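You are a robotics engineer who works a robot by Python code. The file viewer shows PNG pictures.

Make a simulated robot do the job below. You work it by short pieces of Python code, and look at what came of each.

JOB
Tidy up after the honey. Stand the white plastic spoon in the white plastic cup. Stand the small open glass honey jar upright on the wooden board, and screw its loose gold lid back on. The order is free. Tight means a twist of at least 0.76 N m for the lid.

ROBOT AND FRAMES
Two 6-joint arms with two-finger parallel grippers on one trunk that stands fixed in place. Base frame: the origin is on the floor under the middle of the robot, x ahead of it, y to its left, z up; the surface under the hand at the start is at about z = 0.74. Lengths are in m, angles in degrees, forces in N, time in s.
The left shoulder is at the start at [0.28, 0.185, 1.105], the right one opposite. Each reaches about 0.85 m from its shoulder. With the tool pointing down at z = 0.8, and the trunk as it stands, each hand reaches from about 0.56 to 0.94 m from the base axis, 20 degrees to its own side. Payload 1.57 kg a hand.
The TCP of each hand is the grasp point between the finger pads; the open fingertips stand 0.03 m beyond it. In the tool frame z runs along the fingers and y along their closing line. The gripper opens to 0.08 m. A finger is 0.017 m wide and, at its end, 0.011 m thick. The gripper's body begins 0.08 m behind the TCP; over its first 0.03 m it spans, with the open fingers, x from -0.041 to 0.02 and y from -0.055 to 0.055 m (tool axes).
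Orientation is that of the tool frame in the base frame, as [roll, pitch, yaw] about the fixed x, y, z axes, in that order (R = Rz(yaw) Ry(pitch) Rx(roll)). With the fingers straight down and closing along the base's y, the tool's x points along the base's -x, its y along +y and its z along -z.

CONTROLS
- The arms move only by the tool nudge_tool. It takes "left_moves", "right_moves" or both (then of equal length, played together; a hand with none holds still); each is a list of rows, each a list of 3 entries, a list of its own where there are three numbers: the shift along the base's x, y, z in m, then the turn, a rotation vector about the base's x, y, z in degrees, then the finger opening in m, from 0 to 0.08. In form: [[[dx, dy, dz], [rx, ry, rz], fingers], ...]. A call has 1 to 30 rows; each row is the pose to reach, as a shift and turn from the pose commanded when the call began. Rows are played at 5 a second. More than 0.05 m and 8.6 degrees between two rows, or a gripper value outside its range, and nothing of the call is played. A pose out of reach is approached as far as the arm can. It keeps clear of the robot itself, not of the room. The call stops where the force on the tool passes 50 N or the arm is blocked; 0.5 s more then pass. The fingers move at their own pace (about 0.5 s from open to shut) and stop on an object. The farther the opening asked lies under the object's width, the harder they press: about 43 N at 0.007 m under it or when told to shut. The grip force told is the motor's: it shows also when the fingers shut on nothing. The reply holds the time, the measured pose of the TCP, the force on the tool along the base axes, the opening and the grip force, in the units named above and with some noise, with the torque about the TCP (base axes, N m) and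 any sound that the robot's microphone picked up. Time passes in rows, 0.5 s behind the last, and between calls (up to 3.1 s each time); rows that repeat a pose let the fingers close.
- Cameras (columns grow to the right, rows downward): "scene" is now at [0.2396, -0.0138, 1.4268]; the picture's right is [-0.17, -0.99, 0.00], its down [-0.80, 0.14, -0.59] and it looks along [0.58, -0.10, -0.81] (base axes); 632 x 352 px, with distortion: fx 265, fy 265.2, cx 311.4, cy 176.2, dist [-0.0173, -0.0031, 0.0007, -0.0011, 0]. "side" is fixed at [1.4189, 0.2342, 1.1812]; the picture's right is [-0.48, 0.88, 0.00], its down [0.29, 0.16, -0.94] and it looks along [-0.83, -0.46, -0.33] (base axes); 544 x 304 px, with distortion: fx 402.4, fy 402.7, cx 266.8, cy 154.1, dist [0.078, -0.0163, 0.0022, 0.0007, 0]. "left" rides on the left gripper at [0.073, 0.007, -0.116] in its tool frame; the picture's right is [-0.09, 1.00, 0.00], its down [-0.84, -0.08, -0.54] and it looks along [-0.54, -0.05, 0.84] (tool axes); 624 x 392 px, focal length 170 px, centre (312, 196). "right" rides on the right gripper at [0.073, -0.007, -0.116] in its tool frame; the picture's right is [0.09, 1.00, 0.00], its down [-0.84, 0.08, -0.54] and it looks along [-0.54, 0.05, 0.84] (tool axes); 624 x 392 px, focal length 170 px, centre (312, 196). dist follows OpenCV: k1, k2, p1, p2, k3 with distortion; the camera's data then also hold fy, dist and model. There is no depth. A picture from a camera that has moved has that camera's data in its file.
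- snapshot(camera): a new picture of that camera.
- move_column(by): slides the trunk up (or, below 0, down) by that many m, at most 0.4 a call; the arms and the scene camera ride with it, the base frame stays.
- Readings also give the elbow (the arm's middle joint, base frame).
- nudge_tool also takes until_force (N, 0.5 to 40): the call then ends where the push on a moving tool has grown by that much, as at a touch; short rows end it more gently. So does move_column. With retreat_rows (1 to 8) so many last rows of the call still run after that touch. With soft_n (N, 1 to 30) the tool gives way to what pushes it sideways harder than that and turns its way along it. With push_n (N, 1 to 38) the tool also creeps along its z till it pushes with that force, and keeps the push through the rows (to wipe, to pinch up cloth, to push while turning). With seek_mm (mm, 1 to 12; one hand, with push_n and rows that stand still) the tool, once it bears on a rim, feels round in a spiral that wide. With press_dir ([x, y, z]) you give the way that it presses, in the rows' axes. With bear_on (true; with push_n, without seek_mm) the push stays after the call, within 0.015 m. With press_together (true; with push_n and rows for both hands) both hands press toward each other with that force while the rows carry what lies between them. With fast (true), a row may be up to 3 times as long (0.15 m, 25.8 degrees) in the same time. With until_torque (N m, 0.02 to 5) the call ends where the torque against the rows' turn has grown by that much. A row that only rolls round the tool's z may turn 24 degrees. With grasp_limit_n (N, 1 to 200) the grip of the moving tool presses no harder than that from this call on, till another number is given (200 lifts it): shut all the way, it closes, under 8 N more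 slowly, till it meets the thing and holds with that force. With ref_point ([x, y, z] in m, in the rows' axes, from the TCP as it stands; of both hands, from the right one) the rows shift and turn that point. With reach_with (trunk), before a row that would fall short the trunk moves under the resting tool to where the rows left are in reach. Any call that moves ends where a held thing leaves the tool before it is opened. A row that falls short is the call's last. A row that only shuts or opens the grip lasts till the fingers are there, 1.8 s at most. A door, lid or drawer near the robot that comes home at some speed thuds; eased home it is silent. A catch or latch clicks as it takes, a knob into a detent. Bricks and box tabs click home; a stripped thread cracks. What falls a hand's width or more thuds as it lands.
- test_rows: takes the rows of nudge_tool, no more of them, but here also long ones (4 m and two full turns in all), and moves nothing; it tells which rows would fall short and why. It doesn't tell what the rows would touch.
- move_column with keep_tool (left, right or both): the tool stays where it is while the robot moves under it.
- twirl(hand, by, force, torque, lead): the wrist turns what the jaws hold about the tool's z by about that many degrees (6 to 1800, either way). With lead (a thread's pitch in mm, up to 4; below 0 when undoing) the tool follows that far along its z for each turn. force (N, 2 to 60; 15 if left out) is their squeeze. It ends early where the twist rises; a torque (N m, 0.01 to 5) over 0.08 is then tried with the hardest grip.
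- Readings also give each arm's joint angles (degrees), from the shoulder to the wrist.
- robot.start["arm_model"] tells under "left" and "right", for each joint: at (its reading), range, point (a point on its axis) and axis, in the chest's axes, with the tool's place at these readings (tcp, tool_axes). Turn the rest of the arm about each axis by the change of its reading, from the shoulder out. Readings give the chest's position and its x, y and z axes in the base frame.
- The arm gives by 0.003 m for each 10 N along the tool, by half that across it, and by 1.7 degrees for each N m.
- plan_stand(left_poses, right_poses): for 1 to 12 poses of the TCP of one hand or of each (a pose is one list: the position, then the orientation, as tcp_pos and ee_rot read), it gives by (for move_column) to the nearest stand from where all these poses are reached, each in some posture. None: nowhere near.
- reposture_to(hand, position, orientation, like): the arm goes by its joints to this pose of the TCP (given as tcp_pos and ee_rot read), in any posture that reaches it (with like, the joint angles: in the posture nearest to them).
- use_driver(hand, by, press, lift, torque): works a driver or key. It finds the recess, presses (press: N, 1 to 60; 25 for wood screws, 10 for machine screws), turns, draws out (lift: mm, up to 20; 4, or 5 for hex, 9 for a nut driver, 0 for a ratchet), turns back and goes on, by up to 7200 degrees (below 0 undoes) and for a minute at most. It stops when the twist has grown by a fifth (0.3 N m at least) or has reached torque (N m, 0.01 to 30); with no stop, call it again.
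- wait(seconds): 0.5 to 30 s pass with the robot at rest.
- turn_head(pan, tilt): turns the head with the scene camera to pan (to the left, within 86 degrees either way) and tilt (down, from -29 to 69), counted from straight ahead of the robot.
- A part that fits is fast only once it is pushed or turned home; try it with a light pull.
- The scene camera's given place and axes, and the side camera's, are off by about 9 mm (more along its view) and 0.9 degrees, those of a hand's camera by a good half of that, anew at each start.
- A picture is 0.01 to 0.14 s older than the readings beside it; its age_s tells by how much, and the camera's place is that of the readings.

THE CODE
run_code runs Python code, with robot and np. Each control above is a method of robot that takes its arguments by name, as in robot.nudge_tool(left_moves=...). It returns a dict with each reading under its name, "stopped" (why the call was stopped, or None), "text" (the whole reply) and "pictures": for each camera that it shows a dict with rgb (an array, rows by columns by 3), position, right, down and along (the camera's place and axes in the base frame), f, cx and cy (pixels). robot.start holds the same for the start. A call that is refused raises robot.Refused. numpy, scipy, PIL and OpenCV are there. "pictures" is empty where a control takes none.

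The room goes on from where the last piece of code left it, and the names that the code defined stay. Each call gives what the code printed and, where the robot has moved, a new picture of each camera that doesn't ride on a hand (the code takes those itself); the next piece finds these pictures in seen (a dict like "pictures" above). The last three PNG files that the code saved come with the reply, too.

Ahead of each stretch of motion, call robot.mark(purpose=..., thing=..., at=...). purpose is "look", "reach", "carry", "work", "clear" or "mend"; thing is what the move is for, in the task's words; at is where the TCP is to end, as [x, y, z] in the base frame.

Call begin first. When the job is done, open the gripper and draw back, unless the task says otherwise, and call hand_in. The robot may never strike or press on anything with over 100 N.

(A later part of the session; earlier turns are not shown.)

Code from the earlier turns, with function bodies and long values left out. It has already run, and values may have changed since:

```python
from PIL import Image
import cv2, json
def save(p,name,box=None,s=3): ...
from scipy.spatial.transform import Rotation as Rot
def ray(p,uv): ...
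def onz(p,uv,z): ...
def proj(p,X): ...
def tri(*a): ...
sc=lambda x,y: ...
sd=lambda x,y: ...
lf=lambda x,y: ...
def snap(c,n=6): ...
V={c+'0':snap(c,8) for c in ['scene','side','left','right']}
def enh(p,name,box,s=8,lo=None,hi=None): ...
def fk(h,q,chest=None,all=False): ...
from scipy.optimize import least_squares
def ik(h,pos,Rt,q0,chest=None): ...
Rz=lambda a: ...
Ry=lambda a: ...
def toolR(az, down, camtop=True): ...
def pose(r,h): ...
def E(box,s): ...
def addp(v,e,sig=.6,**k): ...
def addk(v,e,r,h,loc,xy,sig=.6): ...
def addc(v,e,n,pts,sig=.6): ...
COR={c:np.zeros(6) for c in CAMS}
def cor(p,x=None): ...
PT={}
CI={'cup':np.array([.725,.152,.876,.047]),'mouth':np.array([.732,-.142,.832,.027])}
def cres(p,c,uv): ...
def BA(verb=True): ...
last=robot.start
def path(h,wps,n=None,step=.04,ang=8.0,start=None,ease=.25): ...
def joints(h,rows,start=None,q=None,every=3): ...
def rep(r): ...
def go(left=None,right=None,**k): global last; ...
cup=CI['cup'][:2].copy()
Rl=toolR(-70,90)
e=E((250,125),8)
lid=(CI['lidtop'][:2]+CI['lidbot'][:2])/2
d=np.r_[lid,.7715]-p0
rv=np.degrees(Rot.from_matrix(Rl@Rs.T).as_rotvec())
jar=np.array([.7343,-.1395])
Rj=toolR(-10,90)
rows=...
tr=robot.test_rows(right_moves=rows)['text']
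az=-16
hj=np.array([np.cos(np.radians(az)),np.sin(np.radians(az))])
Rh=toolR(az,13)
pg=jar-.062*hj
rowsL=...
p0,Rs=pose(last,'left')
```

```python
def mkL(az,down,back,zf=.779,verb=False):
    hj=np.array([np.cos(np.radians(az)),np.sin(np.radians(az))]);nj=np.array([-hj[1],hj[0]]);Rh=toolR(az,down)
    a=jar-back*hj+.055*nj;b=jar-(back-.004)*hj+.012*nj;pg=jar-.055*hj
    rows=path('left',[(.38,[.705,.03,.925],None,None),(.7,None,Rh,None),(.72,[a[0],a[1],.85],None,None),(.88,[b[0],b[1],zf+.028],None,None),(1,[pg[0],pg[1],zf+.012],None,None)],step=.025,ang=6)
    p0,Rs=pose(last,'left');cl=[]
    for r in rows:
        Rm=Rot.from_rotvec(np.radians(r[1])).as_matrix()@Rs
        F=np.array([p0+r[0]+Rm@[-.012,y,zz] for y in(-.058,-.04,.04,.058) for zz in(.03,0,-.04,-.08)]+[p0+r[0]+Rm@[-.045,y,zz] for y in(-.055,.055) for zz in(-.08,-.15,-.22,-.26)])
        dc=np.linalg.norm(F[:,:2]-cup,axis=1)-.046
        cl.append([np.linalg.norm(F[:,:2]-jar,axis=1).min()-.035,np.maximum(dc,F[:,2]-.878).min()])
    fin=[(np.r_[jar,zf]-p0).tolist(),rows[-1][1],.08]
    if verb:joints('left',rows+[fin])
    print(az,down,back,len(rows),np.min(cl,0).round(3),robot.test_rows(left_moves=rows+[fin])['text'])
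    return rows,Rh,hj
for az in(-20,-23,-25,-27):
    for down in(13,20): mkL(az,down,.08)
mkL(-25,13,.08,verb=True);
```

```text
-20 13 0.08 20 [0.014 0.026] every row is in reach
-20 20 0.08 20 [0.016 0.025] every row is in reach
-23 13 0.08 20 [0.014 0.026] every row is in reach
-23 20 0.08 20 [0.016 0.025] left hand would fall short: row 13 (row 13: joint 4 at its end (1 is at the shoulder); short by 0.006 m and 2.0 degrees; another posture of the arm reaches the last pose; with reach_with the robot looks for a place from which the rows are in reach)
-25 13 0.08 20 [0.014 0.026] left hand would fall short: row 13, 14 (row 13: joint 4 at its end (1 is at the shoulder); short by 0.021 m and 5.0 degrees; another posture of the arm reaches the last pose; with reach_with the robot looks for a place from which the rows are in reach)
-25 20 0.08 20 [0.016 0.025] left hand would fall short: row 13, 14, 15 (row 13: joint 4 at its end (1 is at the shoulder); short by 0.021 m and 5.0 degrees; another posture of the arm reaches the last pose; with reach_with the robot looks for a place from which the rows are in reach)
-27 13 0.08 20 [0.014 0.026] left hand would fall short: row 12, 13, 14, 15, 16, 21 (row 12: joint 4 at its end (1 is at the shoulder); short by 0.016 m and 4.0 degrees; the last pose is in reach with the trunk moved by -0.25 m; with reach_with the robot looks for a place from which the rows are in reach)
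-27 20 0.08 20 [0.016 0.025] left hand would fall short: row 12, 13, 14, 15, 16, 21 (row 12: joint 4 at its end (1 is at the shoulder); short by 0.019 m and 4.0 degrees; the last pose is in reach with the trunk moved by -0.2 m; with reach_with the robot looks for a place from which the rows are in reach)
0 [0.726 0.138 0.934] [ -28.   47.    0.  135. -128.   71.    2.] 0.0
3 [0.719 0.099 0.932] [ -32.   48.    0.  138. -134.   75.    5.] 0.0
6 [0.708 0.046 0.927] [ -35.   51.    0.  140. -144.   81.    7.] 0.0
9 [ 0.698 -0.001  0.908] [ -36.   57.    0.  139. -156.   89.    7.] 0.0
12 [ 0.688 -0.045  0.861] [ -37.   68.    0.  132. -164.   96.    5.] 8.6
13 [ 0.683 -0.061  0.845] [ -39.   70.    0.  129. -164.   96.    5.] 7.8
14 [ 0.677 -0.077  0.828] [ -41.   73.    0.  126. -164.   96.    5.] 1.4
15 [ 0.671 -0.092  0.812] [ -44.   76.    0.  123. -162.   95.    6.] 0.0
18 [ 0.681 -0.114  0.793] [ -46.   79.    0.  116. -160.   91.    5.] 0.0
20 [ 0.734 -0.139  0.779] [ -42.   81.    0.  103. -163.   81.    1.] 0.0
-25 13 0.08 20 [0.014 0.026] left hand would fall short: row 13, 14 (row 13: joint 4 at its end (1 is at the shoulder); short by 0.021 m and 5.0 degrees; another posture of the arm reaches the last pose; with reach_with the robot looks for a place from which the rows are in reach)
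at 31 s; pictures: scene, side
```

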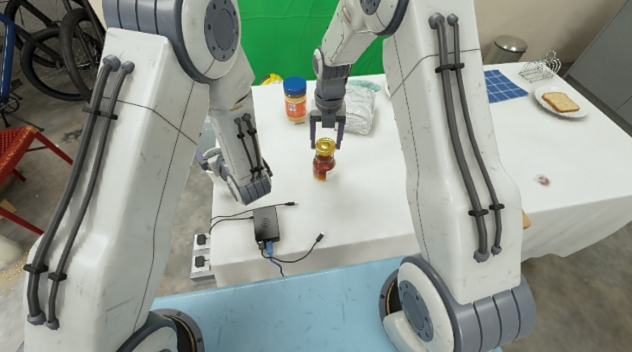

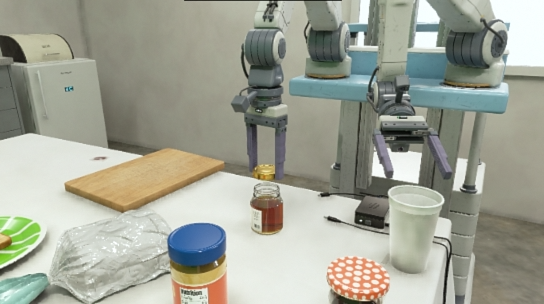

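```python
rowsL,Rh,hj=mkL(-22,13,.08)
pl,_=pose(last,'left');pr,_=pose(last,'right')
fin=[(np.r_[jar,.779]-pl).tolist(),rowsL[-1][1],.08]
Lr=rowsL+[fin]*6
Rr=[[[0,0,0],[0,0,0],.04]]*(len(rowsL)+1)+[[[0,.002,-.045],[0,0,-a],.04] for a in(0,80,160,240,320)]
tr=robot.test_rows(left_moves=Lr,right_moves=Rr)['text'];print(tr)
if tr.startswith('every'):
    robot.mark(purpose='reach',thing='honey jar',at=[jar[0],jar[1],.779])
    go(left=rowsL);st8=last
    for c in ['left','side']:V[c+'8']=snap(c)
    save(V['left8'],'a.png',None,2)
    save(V['left8'],'b.png',(240,20,390,220),6)
    save(V['side8'],'c.png',(210,70,380,250),5)
```

```text
-22 13 0.08 20 [0.014 0.026] every row is in reach
every row is in reach
t 35.0 stopped None
left [0.6826, -0.1191, 0.7918] [180.0, -77.2, -22.2] F [-0.3, 0.2, -0.5] T [-0.01, 0.02, -0.02] w 0.0801 0.1 q [-47.9, 78.9, 0.0, 114.2, -155.0, 89.0, 5.6]
right [0.7338, -0.1414, 0.8934] [-180.0, 0.2, -10.3] F [-0.5, 0.1, 0.2] T [-0.01, 0.02, 0.01] w 0.0576 43.3 q [-5.6, 42.4, 0.0, 99.1, 0.2, 38.8, -164.2]
chest [0.2798, 0.0004, 1.1052]
  > left joints allow a turn about the tool's z of: [170.0, -160.0]
at 35 s; pictures: scene, side, a.png, b.png, c.png
```

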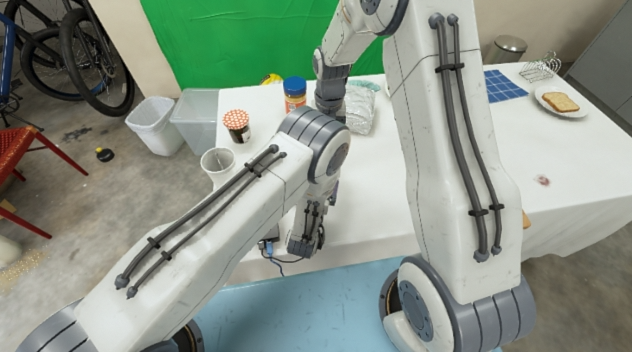

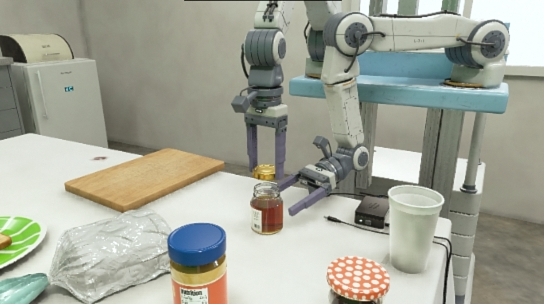

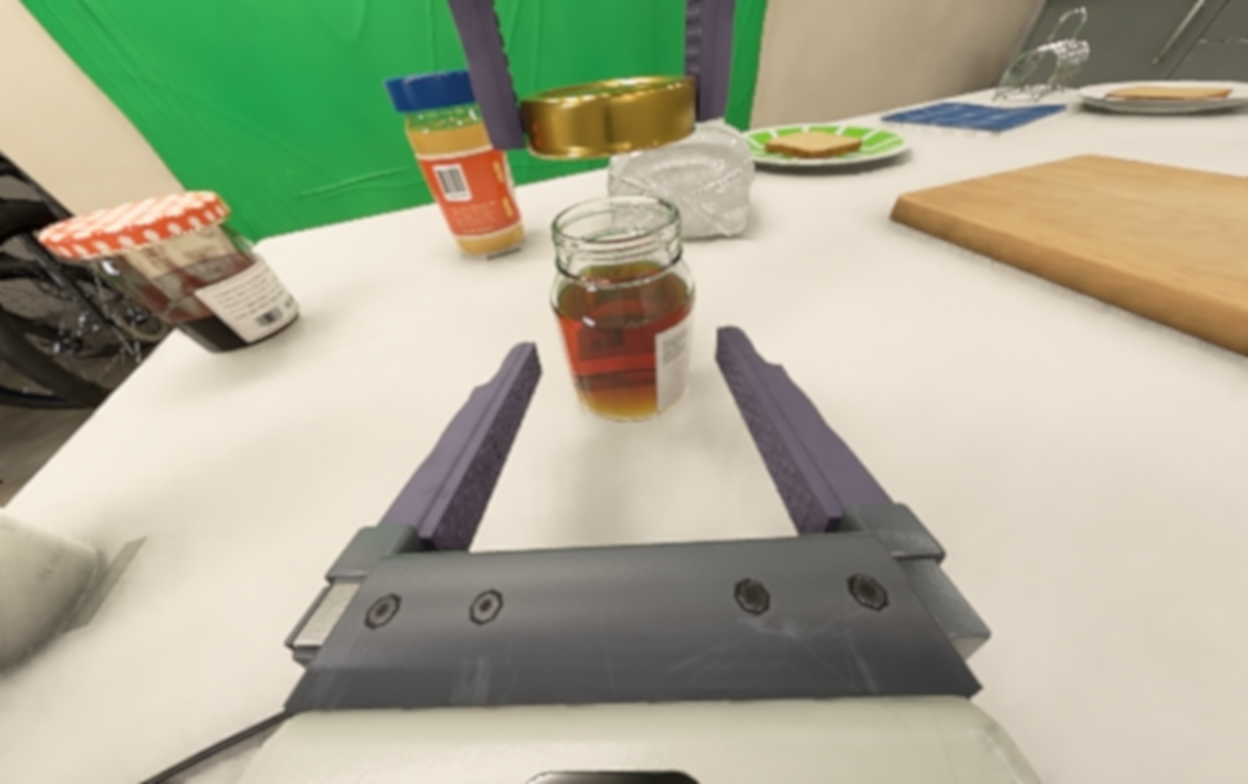

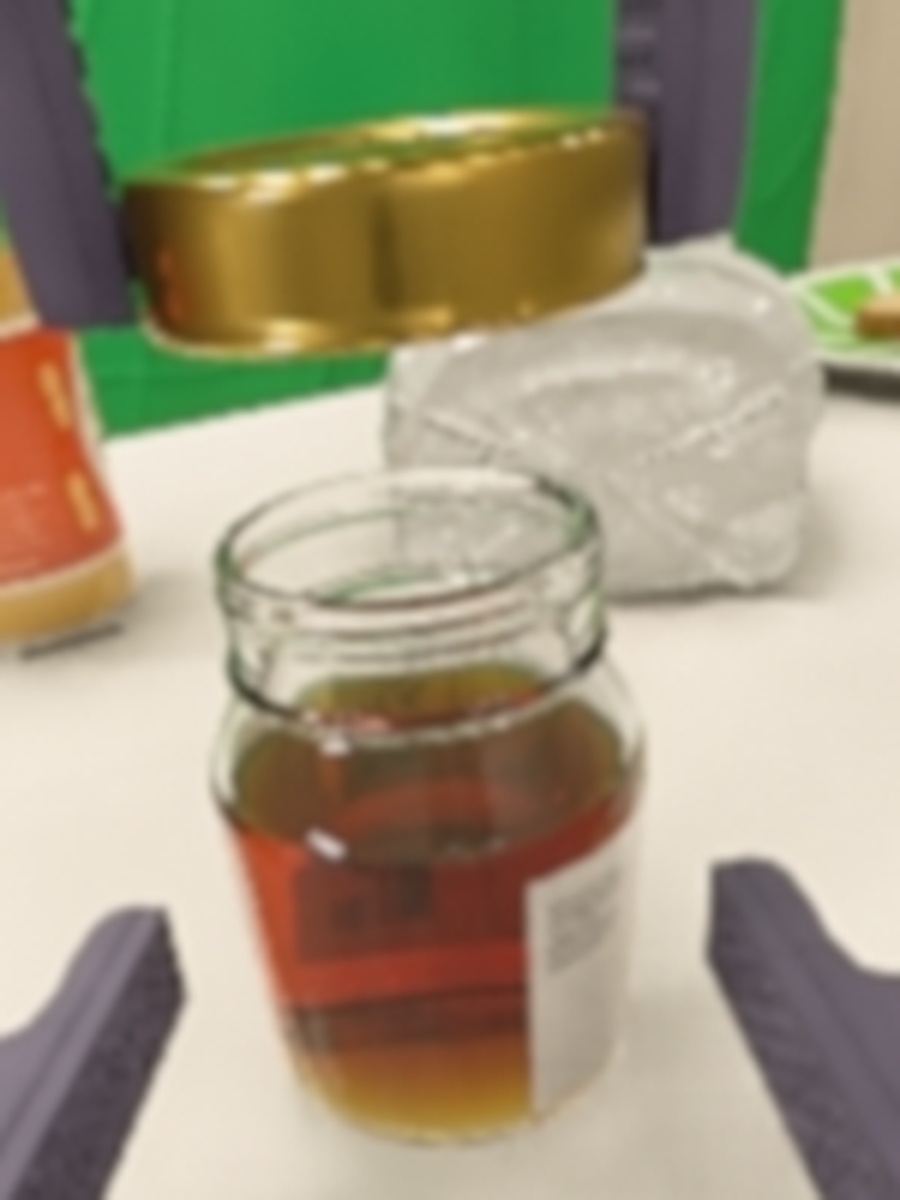

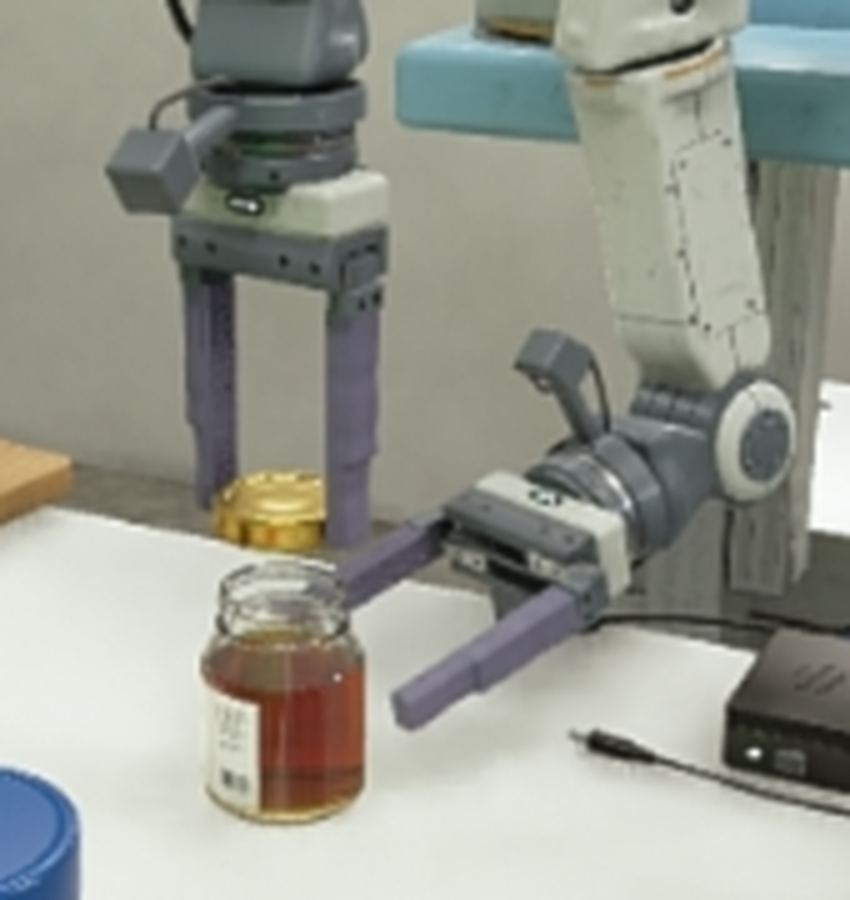

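```python
e=E((240,20),6)
addc('left8',e,'mouth',[(218,565),(245,522),(310,487),(400,466),(490,462),(565,483),(598,522),(560,565),(470,597),(370,612),(270,606)],.6)
addc('left8',e,'heldbot',[(145,325),(175,350),(260,361),(400,348),(520,325),(610,295),(643,268)],.6)
addc('left8',e,'heldtop',[(120,185),(200,152),(330,125),(460,108),(580,105),(640,114)],.8)
addp('left8',e,tape=(70,642))
e=E((250,95),8)
addc('right7',e,'heldtop',[(276,660),(300,755),(380,843),(515,882),(645,852),(730,770),(758,670)],.4)
addc('right7',e,'heldbot',[(335,490),(410,432),(520,410),(630,435),(700,495)],.4)
CI['heldbot']=np.array([.734,-.1414,.862,.029]);CI['heldtop']=np.array([.734,-.1414,.875,.028])
BA(False)
for k in('mouth','heldbot','heldtop','lidbot'):print(k,CI[k])
print(COR)
L=cor(V['left8']);e=E((240,20),6)
# body silhouette -> lateral centre and width
p0,Rs=pose(last,'left');nj=np.array([-hj[1],hj[0]])
for a,b in [((232,850),(640,830)),((272,1000),(628,1000))]:
    ds=[]
    for xy in(a,b):
        o,v=ray(L,e(*xy));u=v[:2]/np.linalg.norm(v[:2]);ds.append(np.array([-u[1],u[0]])@(o[:2]-CI['mouth'][:2]))
    print(ds)
```

```text
mouth [ 0.7368 -0.1408  0.8345  0.0262]
heldbot [ 0.7332 -0.1411  0.8622  0.0291]
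heldtop [ 0.7331 -0.1415  0.8756  0.0282]
lidbot [ 0.8709 -0.0808  0.7407  0.029 ]
{'scene': array([-0.0048,  0.0051,  0.0124,  0.0063,  0.0072,  0.0002]), 'side': array([0.0015, 0.003 , 0.0047, 0.0059, 0.0037, 0.0078]), 'left': array([ 0.0005,  0.0016,  0.0043, -0.0027, -0.0015, -0.0053]), 'right': array([-0.0001, -0.0004, -0.0073, -0.0196, -0.0104, -0.0137])}
[np.float64(0.03446772918745697), np.float64(-0.03508612457786243)]
[np.float64(0.03461066026576059), np.float64(-0.034968029730278724)]
at 35 s; pictures: none, as the robot has not moved
```

```python
jar=np.array([.7365,-.1406]);g=jar-.006*hj
go(left=path('left',[(1,[g[0],g[1],.780],Rh,None)],step=.011))
p0,Rs=pose(last,'left');off=nj@(jar-p0[:2]);print('lateral',off)
if last['stopped'] is None and abs(off)<.003:
    d=np.r_[off*nj,0].tolist();rv=np.degrees(Rot.from_matrix(Rh@Rs.T).as_rotvec()*.6).tolist()
    go(left=[[d,rv,w] for w in(.076,.072,.068,.055,.055)])
st9=last
for c in ['left','side','right']:V[c+'9']=snap(c)
save(V['left9'],'a.png',(210,0,420,270),5)
save(V['side9'],'b.png',(235,140,325,240),10)
save(V['right9'],'c.png',(250,95,390,225),8)
```

```text
t 36.7 stopped None
left [0.7331, -0.1395, 0.7803] [179.7, -76.9, -21.8] F [0.9, 0.1, 0.3] T [-0.01, 0.01, 0.0] w 0.0801 0.0 q [-44.1, 80.5, 0.0, 103.1, -158.3, 80.2, 1.4]
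right [0.7338, -0.1413, 0.8934] [-180.0, 0.2, -10.3] F [0.3, 0.5, -0.8] T [0.01, 0.0, 0.0] w 0.0576 43.2 q [-5.6, 42.4, 0.0, 99.1, 0.2, 38.8, -164.2]
chest [0.2798, 0.0004, 1.1052]
  > left joints allow a turn about the tool's z of: [170.0, -170.0]
lateral 0.00025376017759067015
t 37.9 stopped None
left [0.7314, -0.1381, 0.7801] [-179.6, -76.7, -22.3] F [-1.0, -0.9, 1.3] T [-0.14, 0.01, 0.0] w 0.0689 42.6 q [-44.1, 80.4, 0.0, 103.3, -158.3, 80.2, 1.3]
right [0.7338, -0.1413, 0.8934] [-180.0, 0.2, -10.3] F [0.0, -0.5, 0.3] T [-0.02, -0.01, -0.03] w 0.0576 42.6 q [-5.6, 42.4, 0.0, 99.1, 0.2, 38.8, -164.2]
chest [0.2798, 0.0005, 1.1052]
  > left joints allow a turn about the tool's z of: [170.0, -170.0]
at 38 s; pictures: scene, side, a.png, b.png, c.png
```

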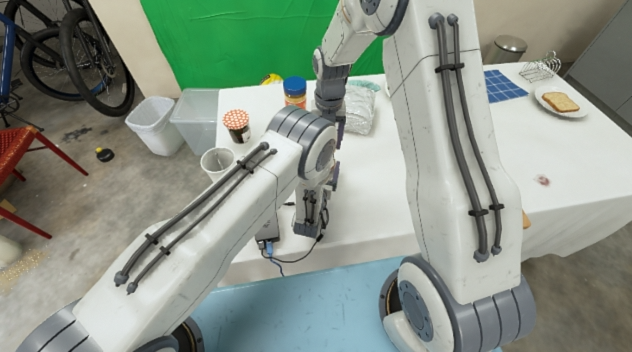

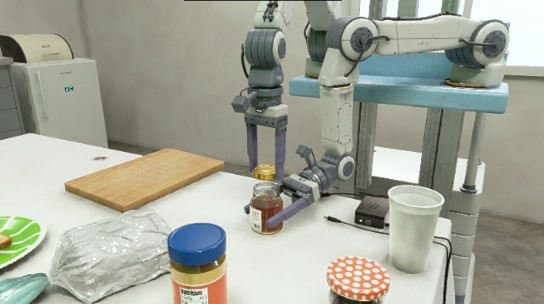

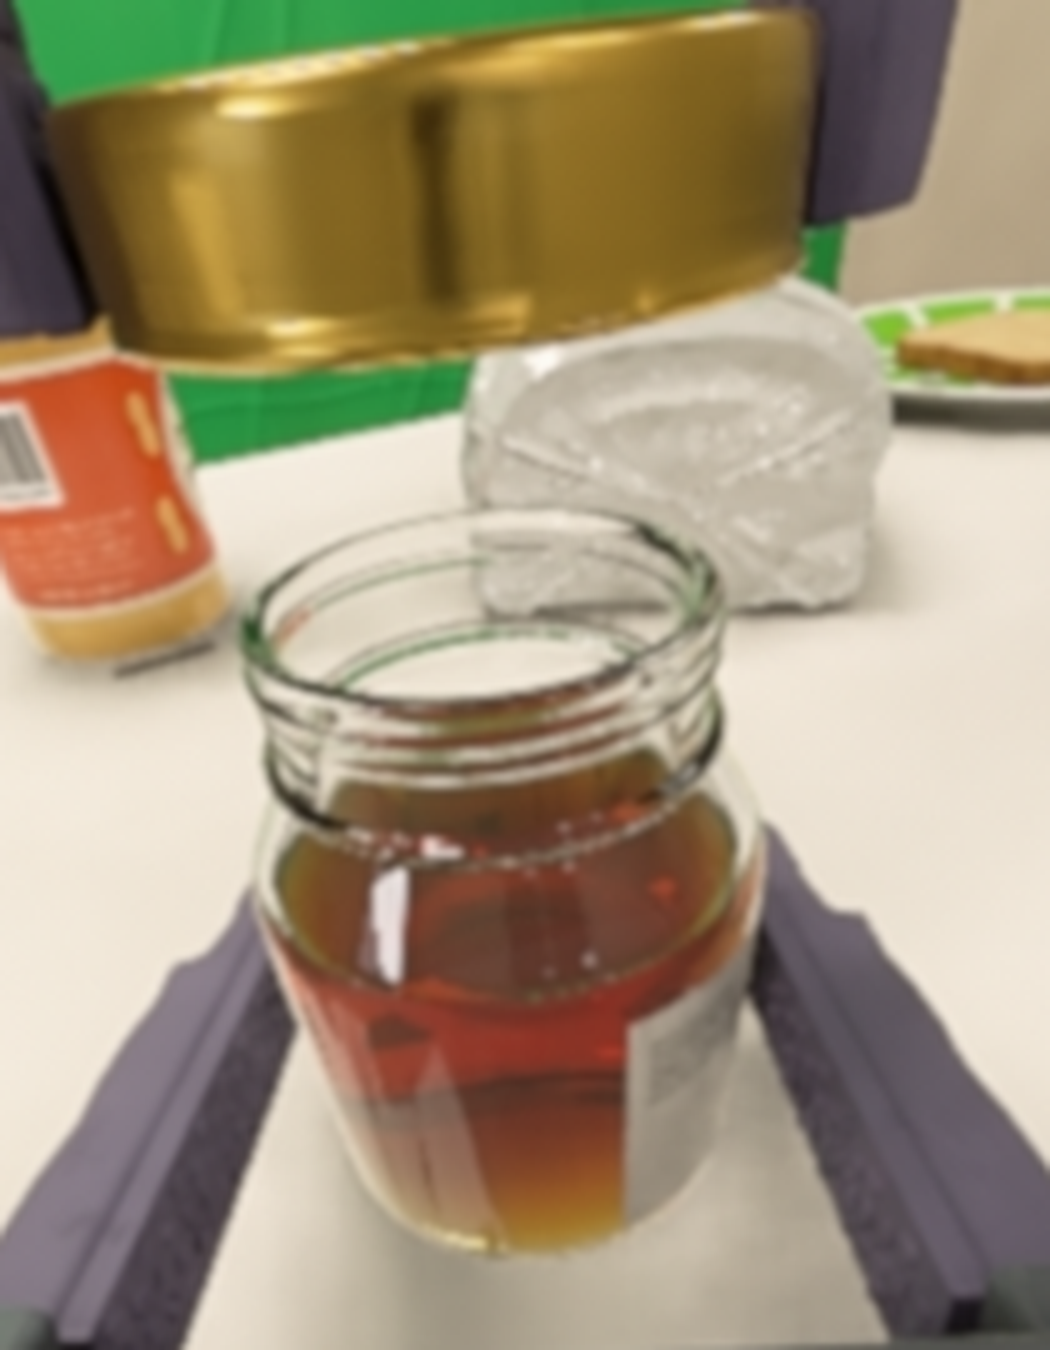

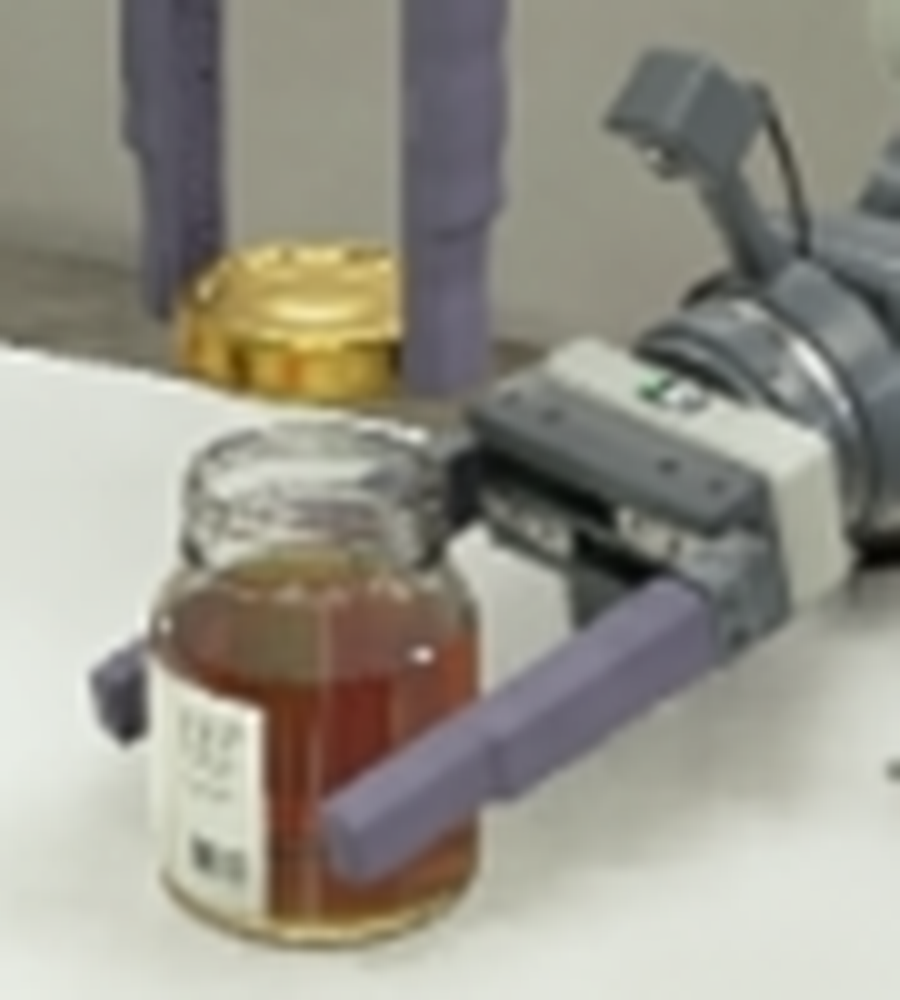

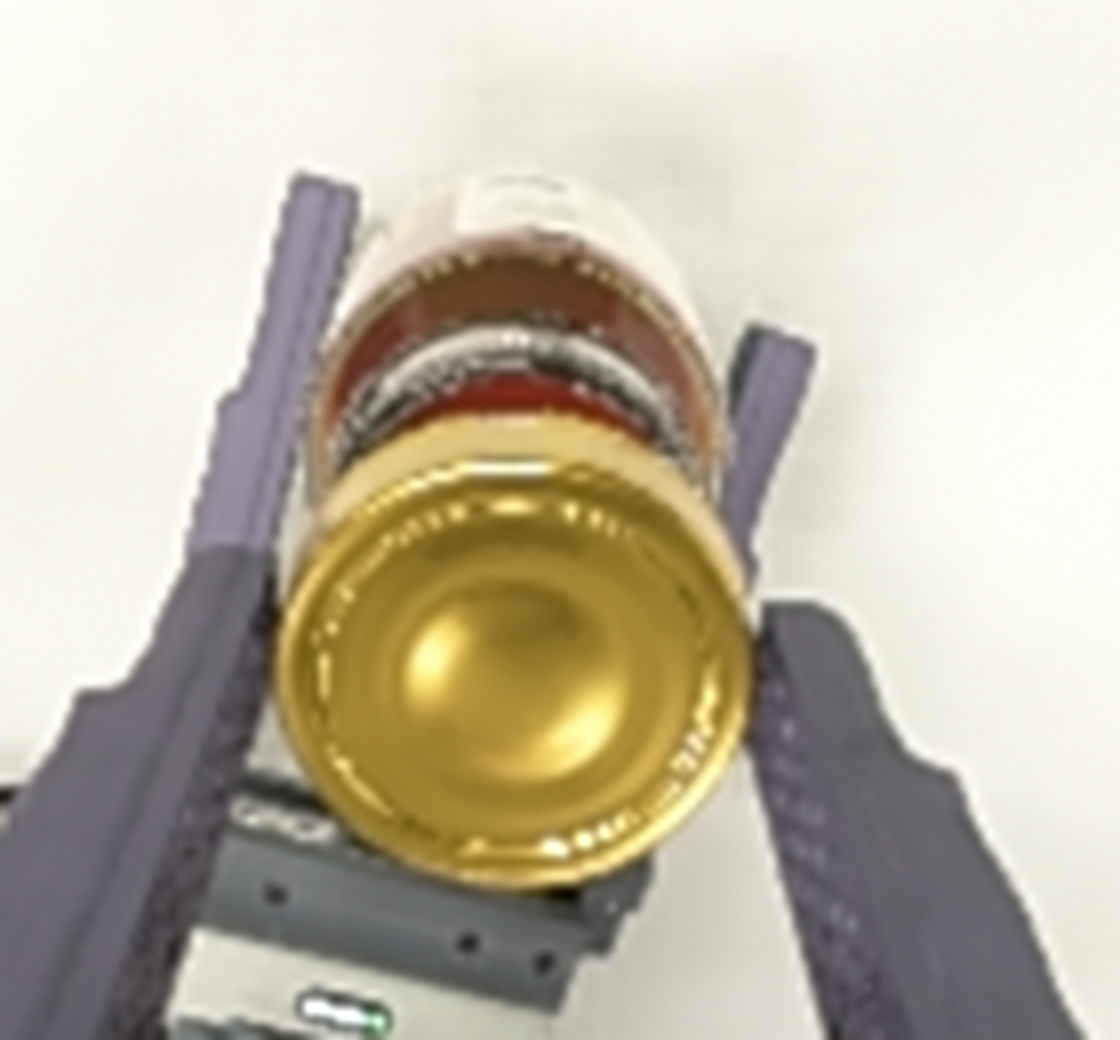

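```python
def fitc(p,uv,c0,fix=()):
    c0=np.array(c0,float);fr=[i for i in range(4) if i not in fix]
    def f(x):
        c=c0.copy();c[fr]=x;return cres(p,c,uv)
    s=least_squares(f,c0[fr],x_scale=.002);c=c0.copy();c[fr]=s.x;return c,np.abs(s.fun).max().round(1)
e=E((210,0),5)
mo=[(245,622),(280,575),(350,535),(450,510),(550,503),(640,520),(700,555),(718,595),(670,660),(570,700),(450,716),(320,700)]
lb=[(112,345),(150,367),(240,376),(400,366),(550,343),(680,315),(770,287),(803,262)]
addc('left9',e,'heldbot',lb,.7);addc('left9',e,'mouth2',mo,.7);addp('left9',e,tape=(165,657))
addc('side9',E((235,140),10),'mouth2',[(188,478),(230,437),(315,420),(400,436),(440,475)],.7)
CI['mouth2']=CI['mouth'].copy()
BA(False)
for k in('mouth','mouth2','heldbot','heldtop'):print(k,CI[k])
L=cor(V['left9'])
print(fitc(L,[e(*x) for x in mo],CI['mouth'],(2,)),fitc(L,[e(*x) for x in lb],[.733,-.141,.862,.029],(3,)))
def overlay(p,name,box,s,circs):
    im=Image.fromarray(np.asarray(p['rgb']).astype(np.uint8)).crop(box);im=np.array(im.resize((im.width*s,im.height*s),Image.LANCZOS))
    for c,col in circs:
        t=np.linspace(0,2*np.pi,72);Q=(proj(cor(p),np.stack([c[0]+c[3]*np.cos(t),c[1]+c[3]*np.sin(t),0*t+c[2]],1))-box[:2])*s
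        for q in Q:cv2.circle(im,(int(q[0]),int(q[1])),2,col,-1)
    Image.fromarray(im).save(name)
m=CI['mouth2'];cs=[(m,(255,0,255)),(CI['heldbot'],(0,0,255)),([m[0],m[1],.803,.0347],(0,255,255)),([m[0],m[1],.746,.0347],(0,255,255))]
overlay(V['left9'],'a.png',(210,0,420,270),4,cs);overlay(V['right9'],'b.png',(250,95,390,225),7,cs);overlay(V['side9'],'c.png',(235,140,325,240),9,cs)
```

```text
mouth [ 0.7372 -0.141   0.8346  0.0262]
mouth2 [ 0.7343 -0.1405  0.8349  0.0264]
heldbot [ 0.7329 -0.1411  0.8619  0.0293]
heldtop [ 0.7333 -0.1416  0.8756  0.0282]
(array([ 0.7351, -0.1408,  0.8346,  0.0267]), np.float64(1.0)) (array([ 0.7317, -0.1405,  0.8619,  0.029 ]), np.float64(0.7))
at 38 s; pictures: a.png, b.png, c.png
```

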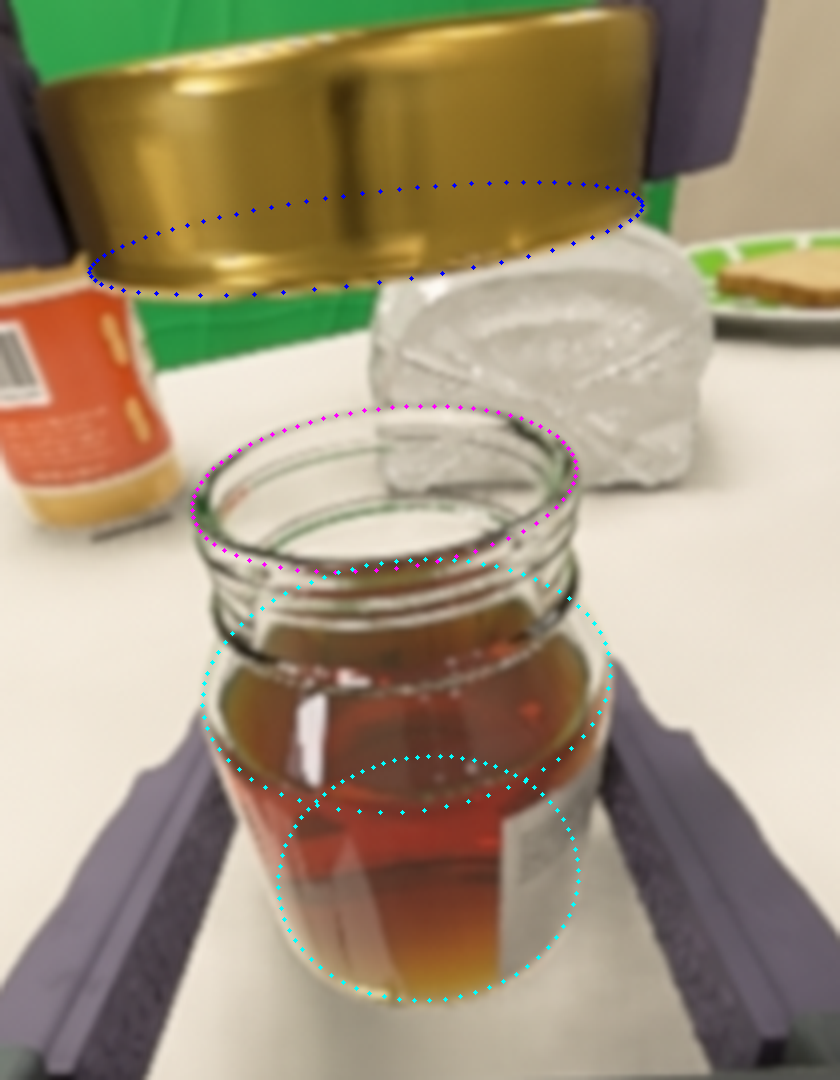

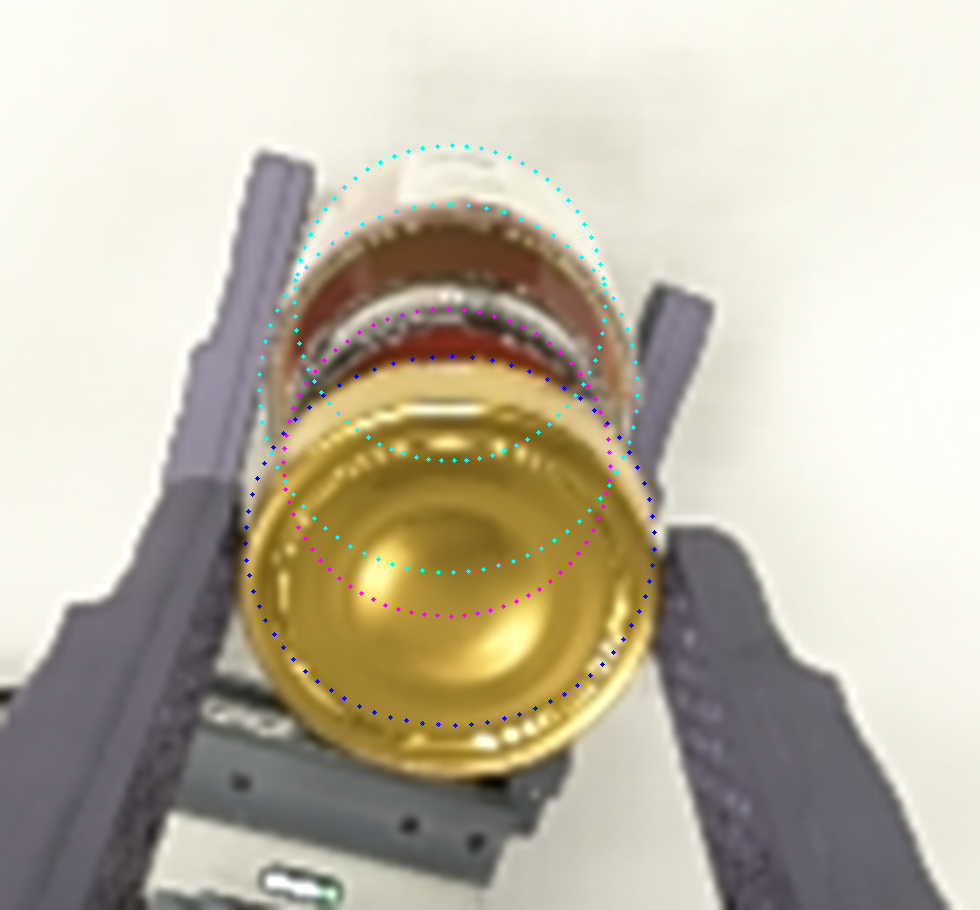

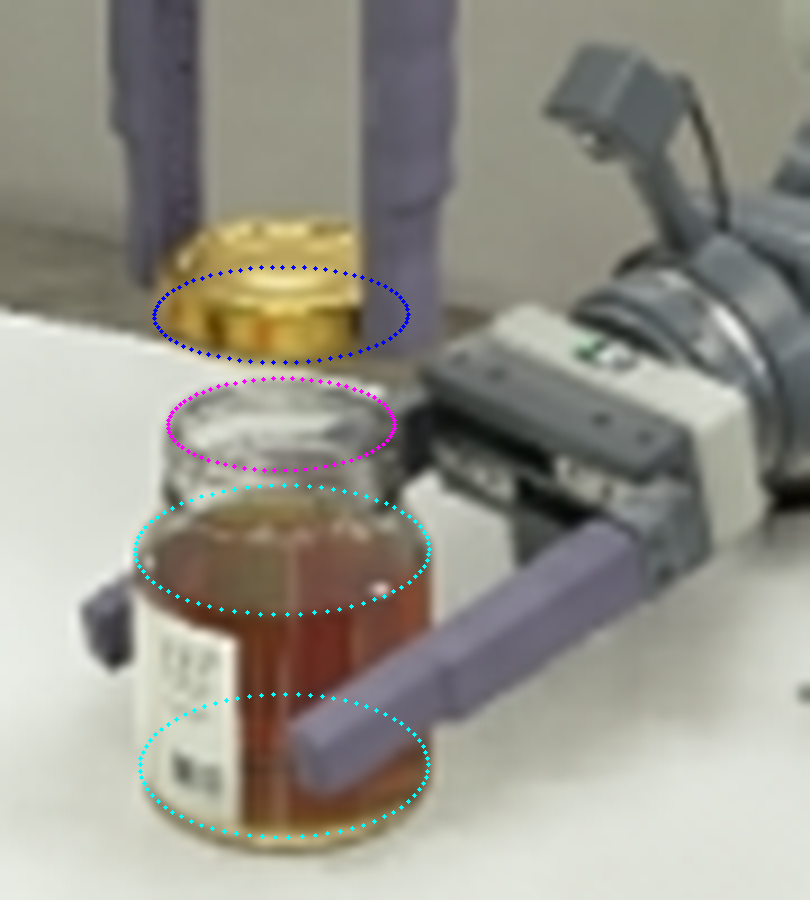

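```python
robot.mark(purpose='carry',thing='gold lid',at=[.7358,-.1408,.860])
# commanded pose is about (.7343,-.1395,.892); measured (.7338,-.1413,.8934): aim from their mean
p0,Rs=pose(last,'right');pm=(p0+np.array([.7343,-.1395,.892]))/2
go(right=path('right',[(1,[.7358,-.1408,.8705],Rj,None)],step=.007,start=(pm,Rj)))
st10=last
for c in ['left','side','right']:V[c+'10']=snap(c)
p1,_=pose(last,'right');hb=CI['heldbot']+np.r_[p1-p0,0];print(hb)
cs=[(m,(255,0,255)),(hb,(0,0,255))]
save(V['left10'],'a.png',(230,40,390,190),7);save(V['right10'],'b.png',(270,115,360,215),10);save(V['side10'],'c.png',(240,155,295,215),16)
```

```text
t 39.2 stopped None
left [0.7314, -0.1381, 0.7801] [-179.6, -76.7, -22.3] F [-0.6, 0.1, 0.7] T [-0.12, 0.05, -0.01] w 0.0689 42.1 q [-44.1, 80.4, 0.0, 103.3, -158.3, 80.2, 1.3]
right [0.7347, -0.1412, 0.8695] [-180.0, 0.2, -10.3] F [1.0, 0.6, 0.6] T [0.03, 0.01, -0.03] w 0.0576 43.1 q [-5.4, 45.6, 0.0, 98.5, 0.2, 36.2, -164.4]
chest [0.2798, 0.0005, 1.1052]
  > right joints allow a turn about the tool's z of: [330.0, 0.0]
[ 0.7338 -0.141   0.838   0.0293]
at 39 s; pictures: scene, side, a.png, b.png, c.png
```

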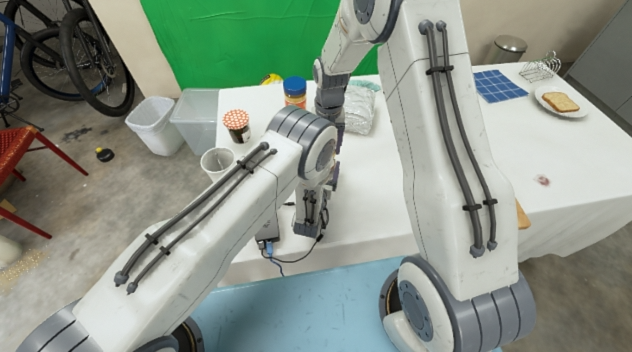

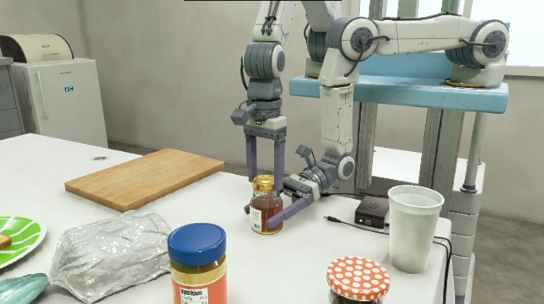

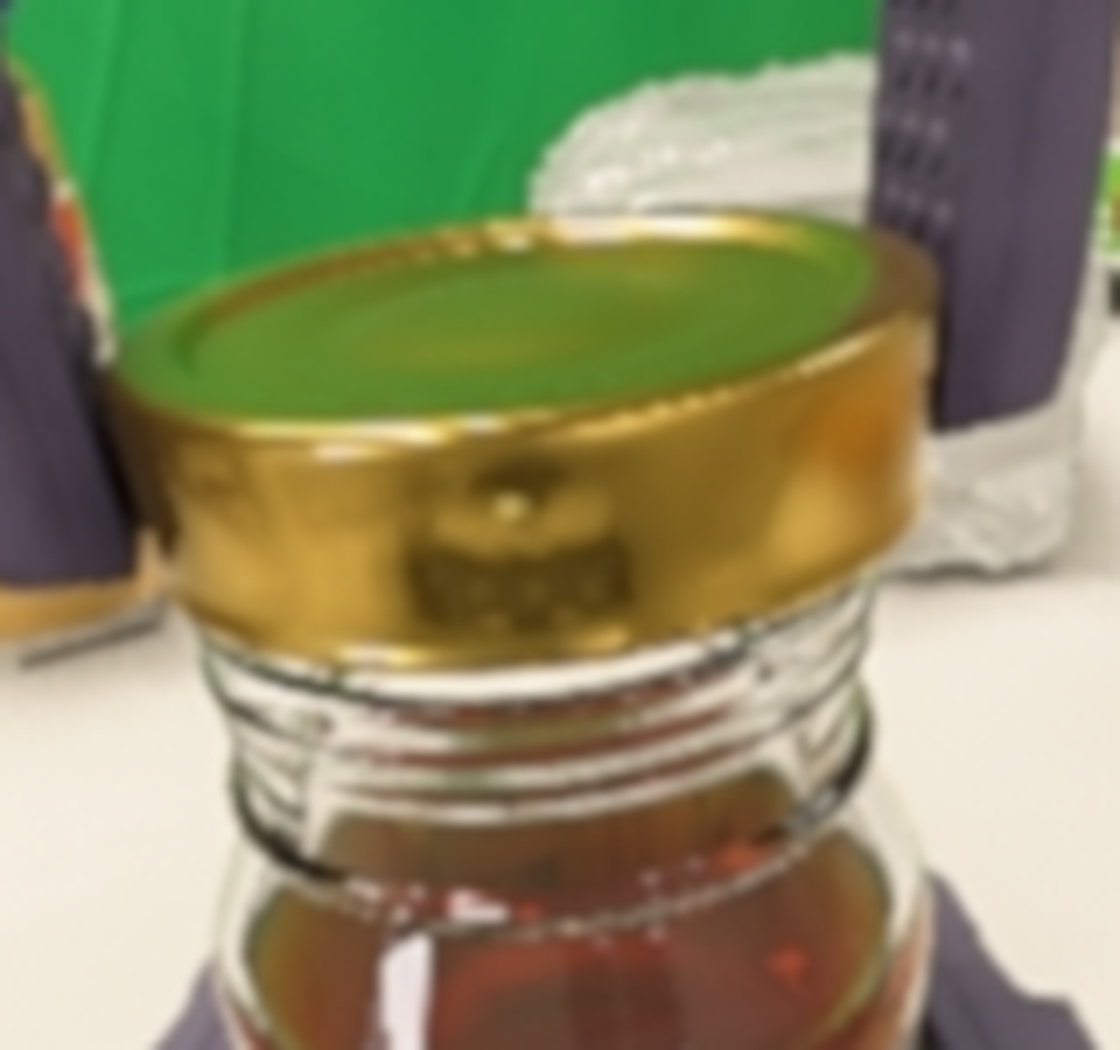

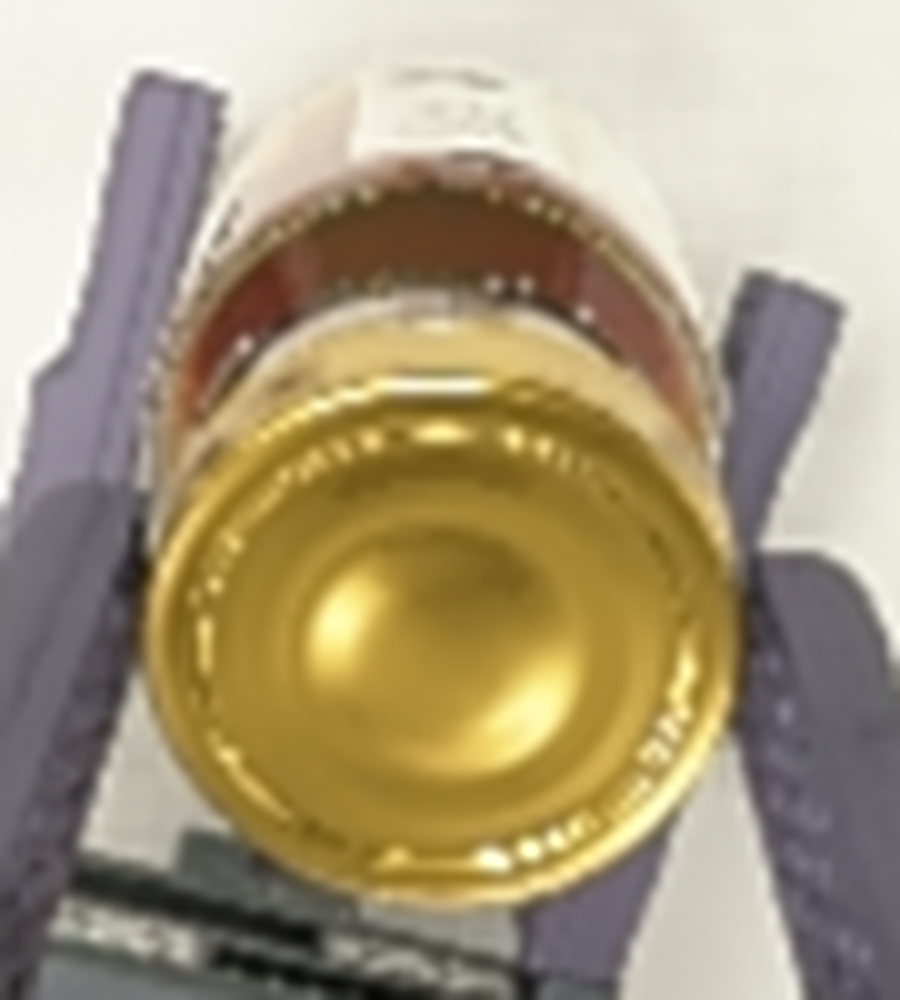

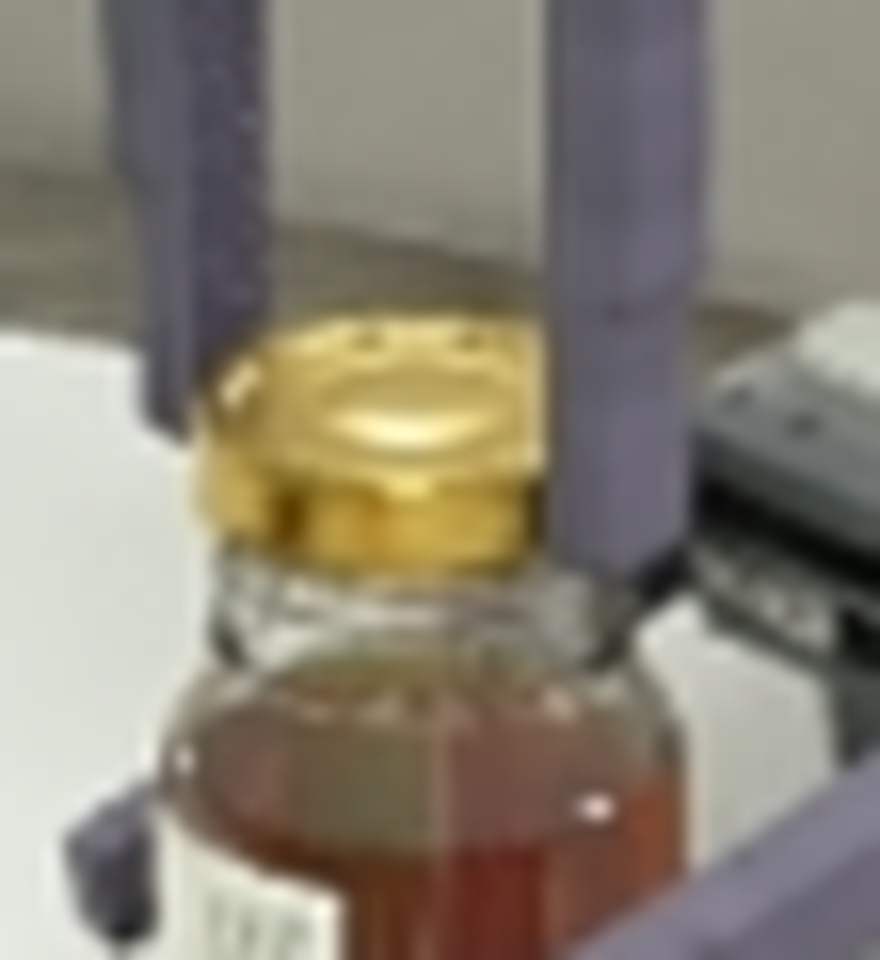

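```python
go(right=[[[.0008,.0004,-.0012*i],[0,0,0],.04] for i in range(1,15)],until_force=5)
def look3():
    save(snap('left'),'a.png',(230,40,390,220),6);save(snap('side'),'c.png',(235,150,305,240),10)
look3()
```

```text
t 42.0 stopped stopped in row 12 (right hand): the force on the tool changed by as much as was asked; the commanded pose now lies on the row's line, as far along as the tool got
left [0.7315, -0.1381, 0.78] [179.6, -76.8, -21.8] F [0.2, -0.5, 1.0] T [-0.04, -0.04, 0.03] w 0.0689 42.6 q [-44.1, 80.5, 0.0, 103.2, -158.4, 80.3, 1.5]
right [0.7366, -0.1406, 0.8597] [-179.9, 0.2, -10.3] F [-0.3, -0.7, 2.8] T [0.03, -0.05, -0.01] w 0.0576 43.3 q [-5.6, 46.8, 0.0, 98.5, 0.2, 35.0, -164.3]
chest [0.2797, 0.0005, 1.1052]
  > right joints allow a turn about the tool's z of: [330.0, 0.0]
  > stopped in row 12 (right hand): the force on the tool changed by as much as was asked; the commanded pose now lies on the row's line, as far along as the tool got
at 42 s; pictures: scene, side, a.png, c.png
```

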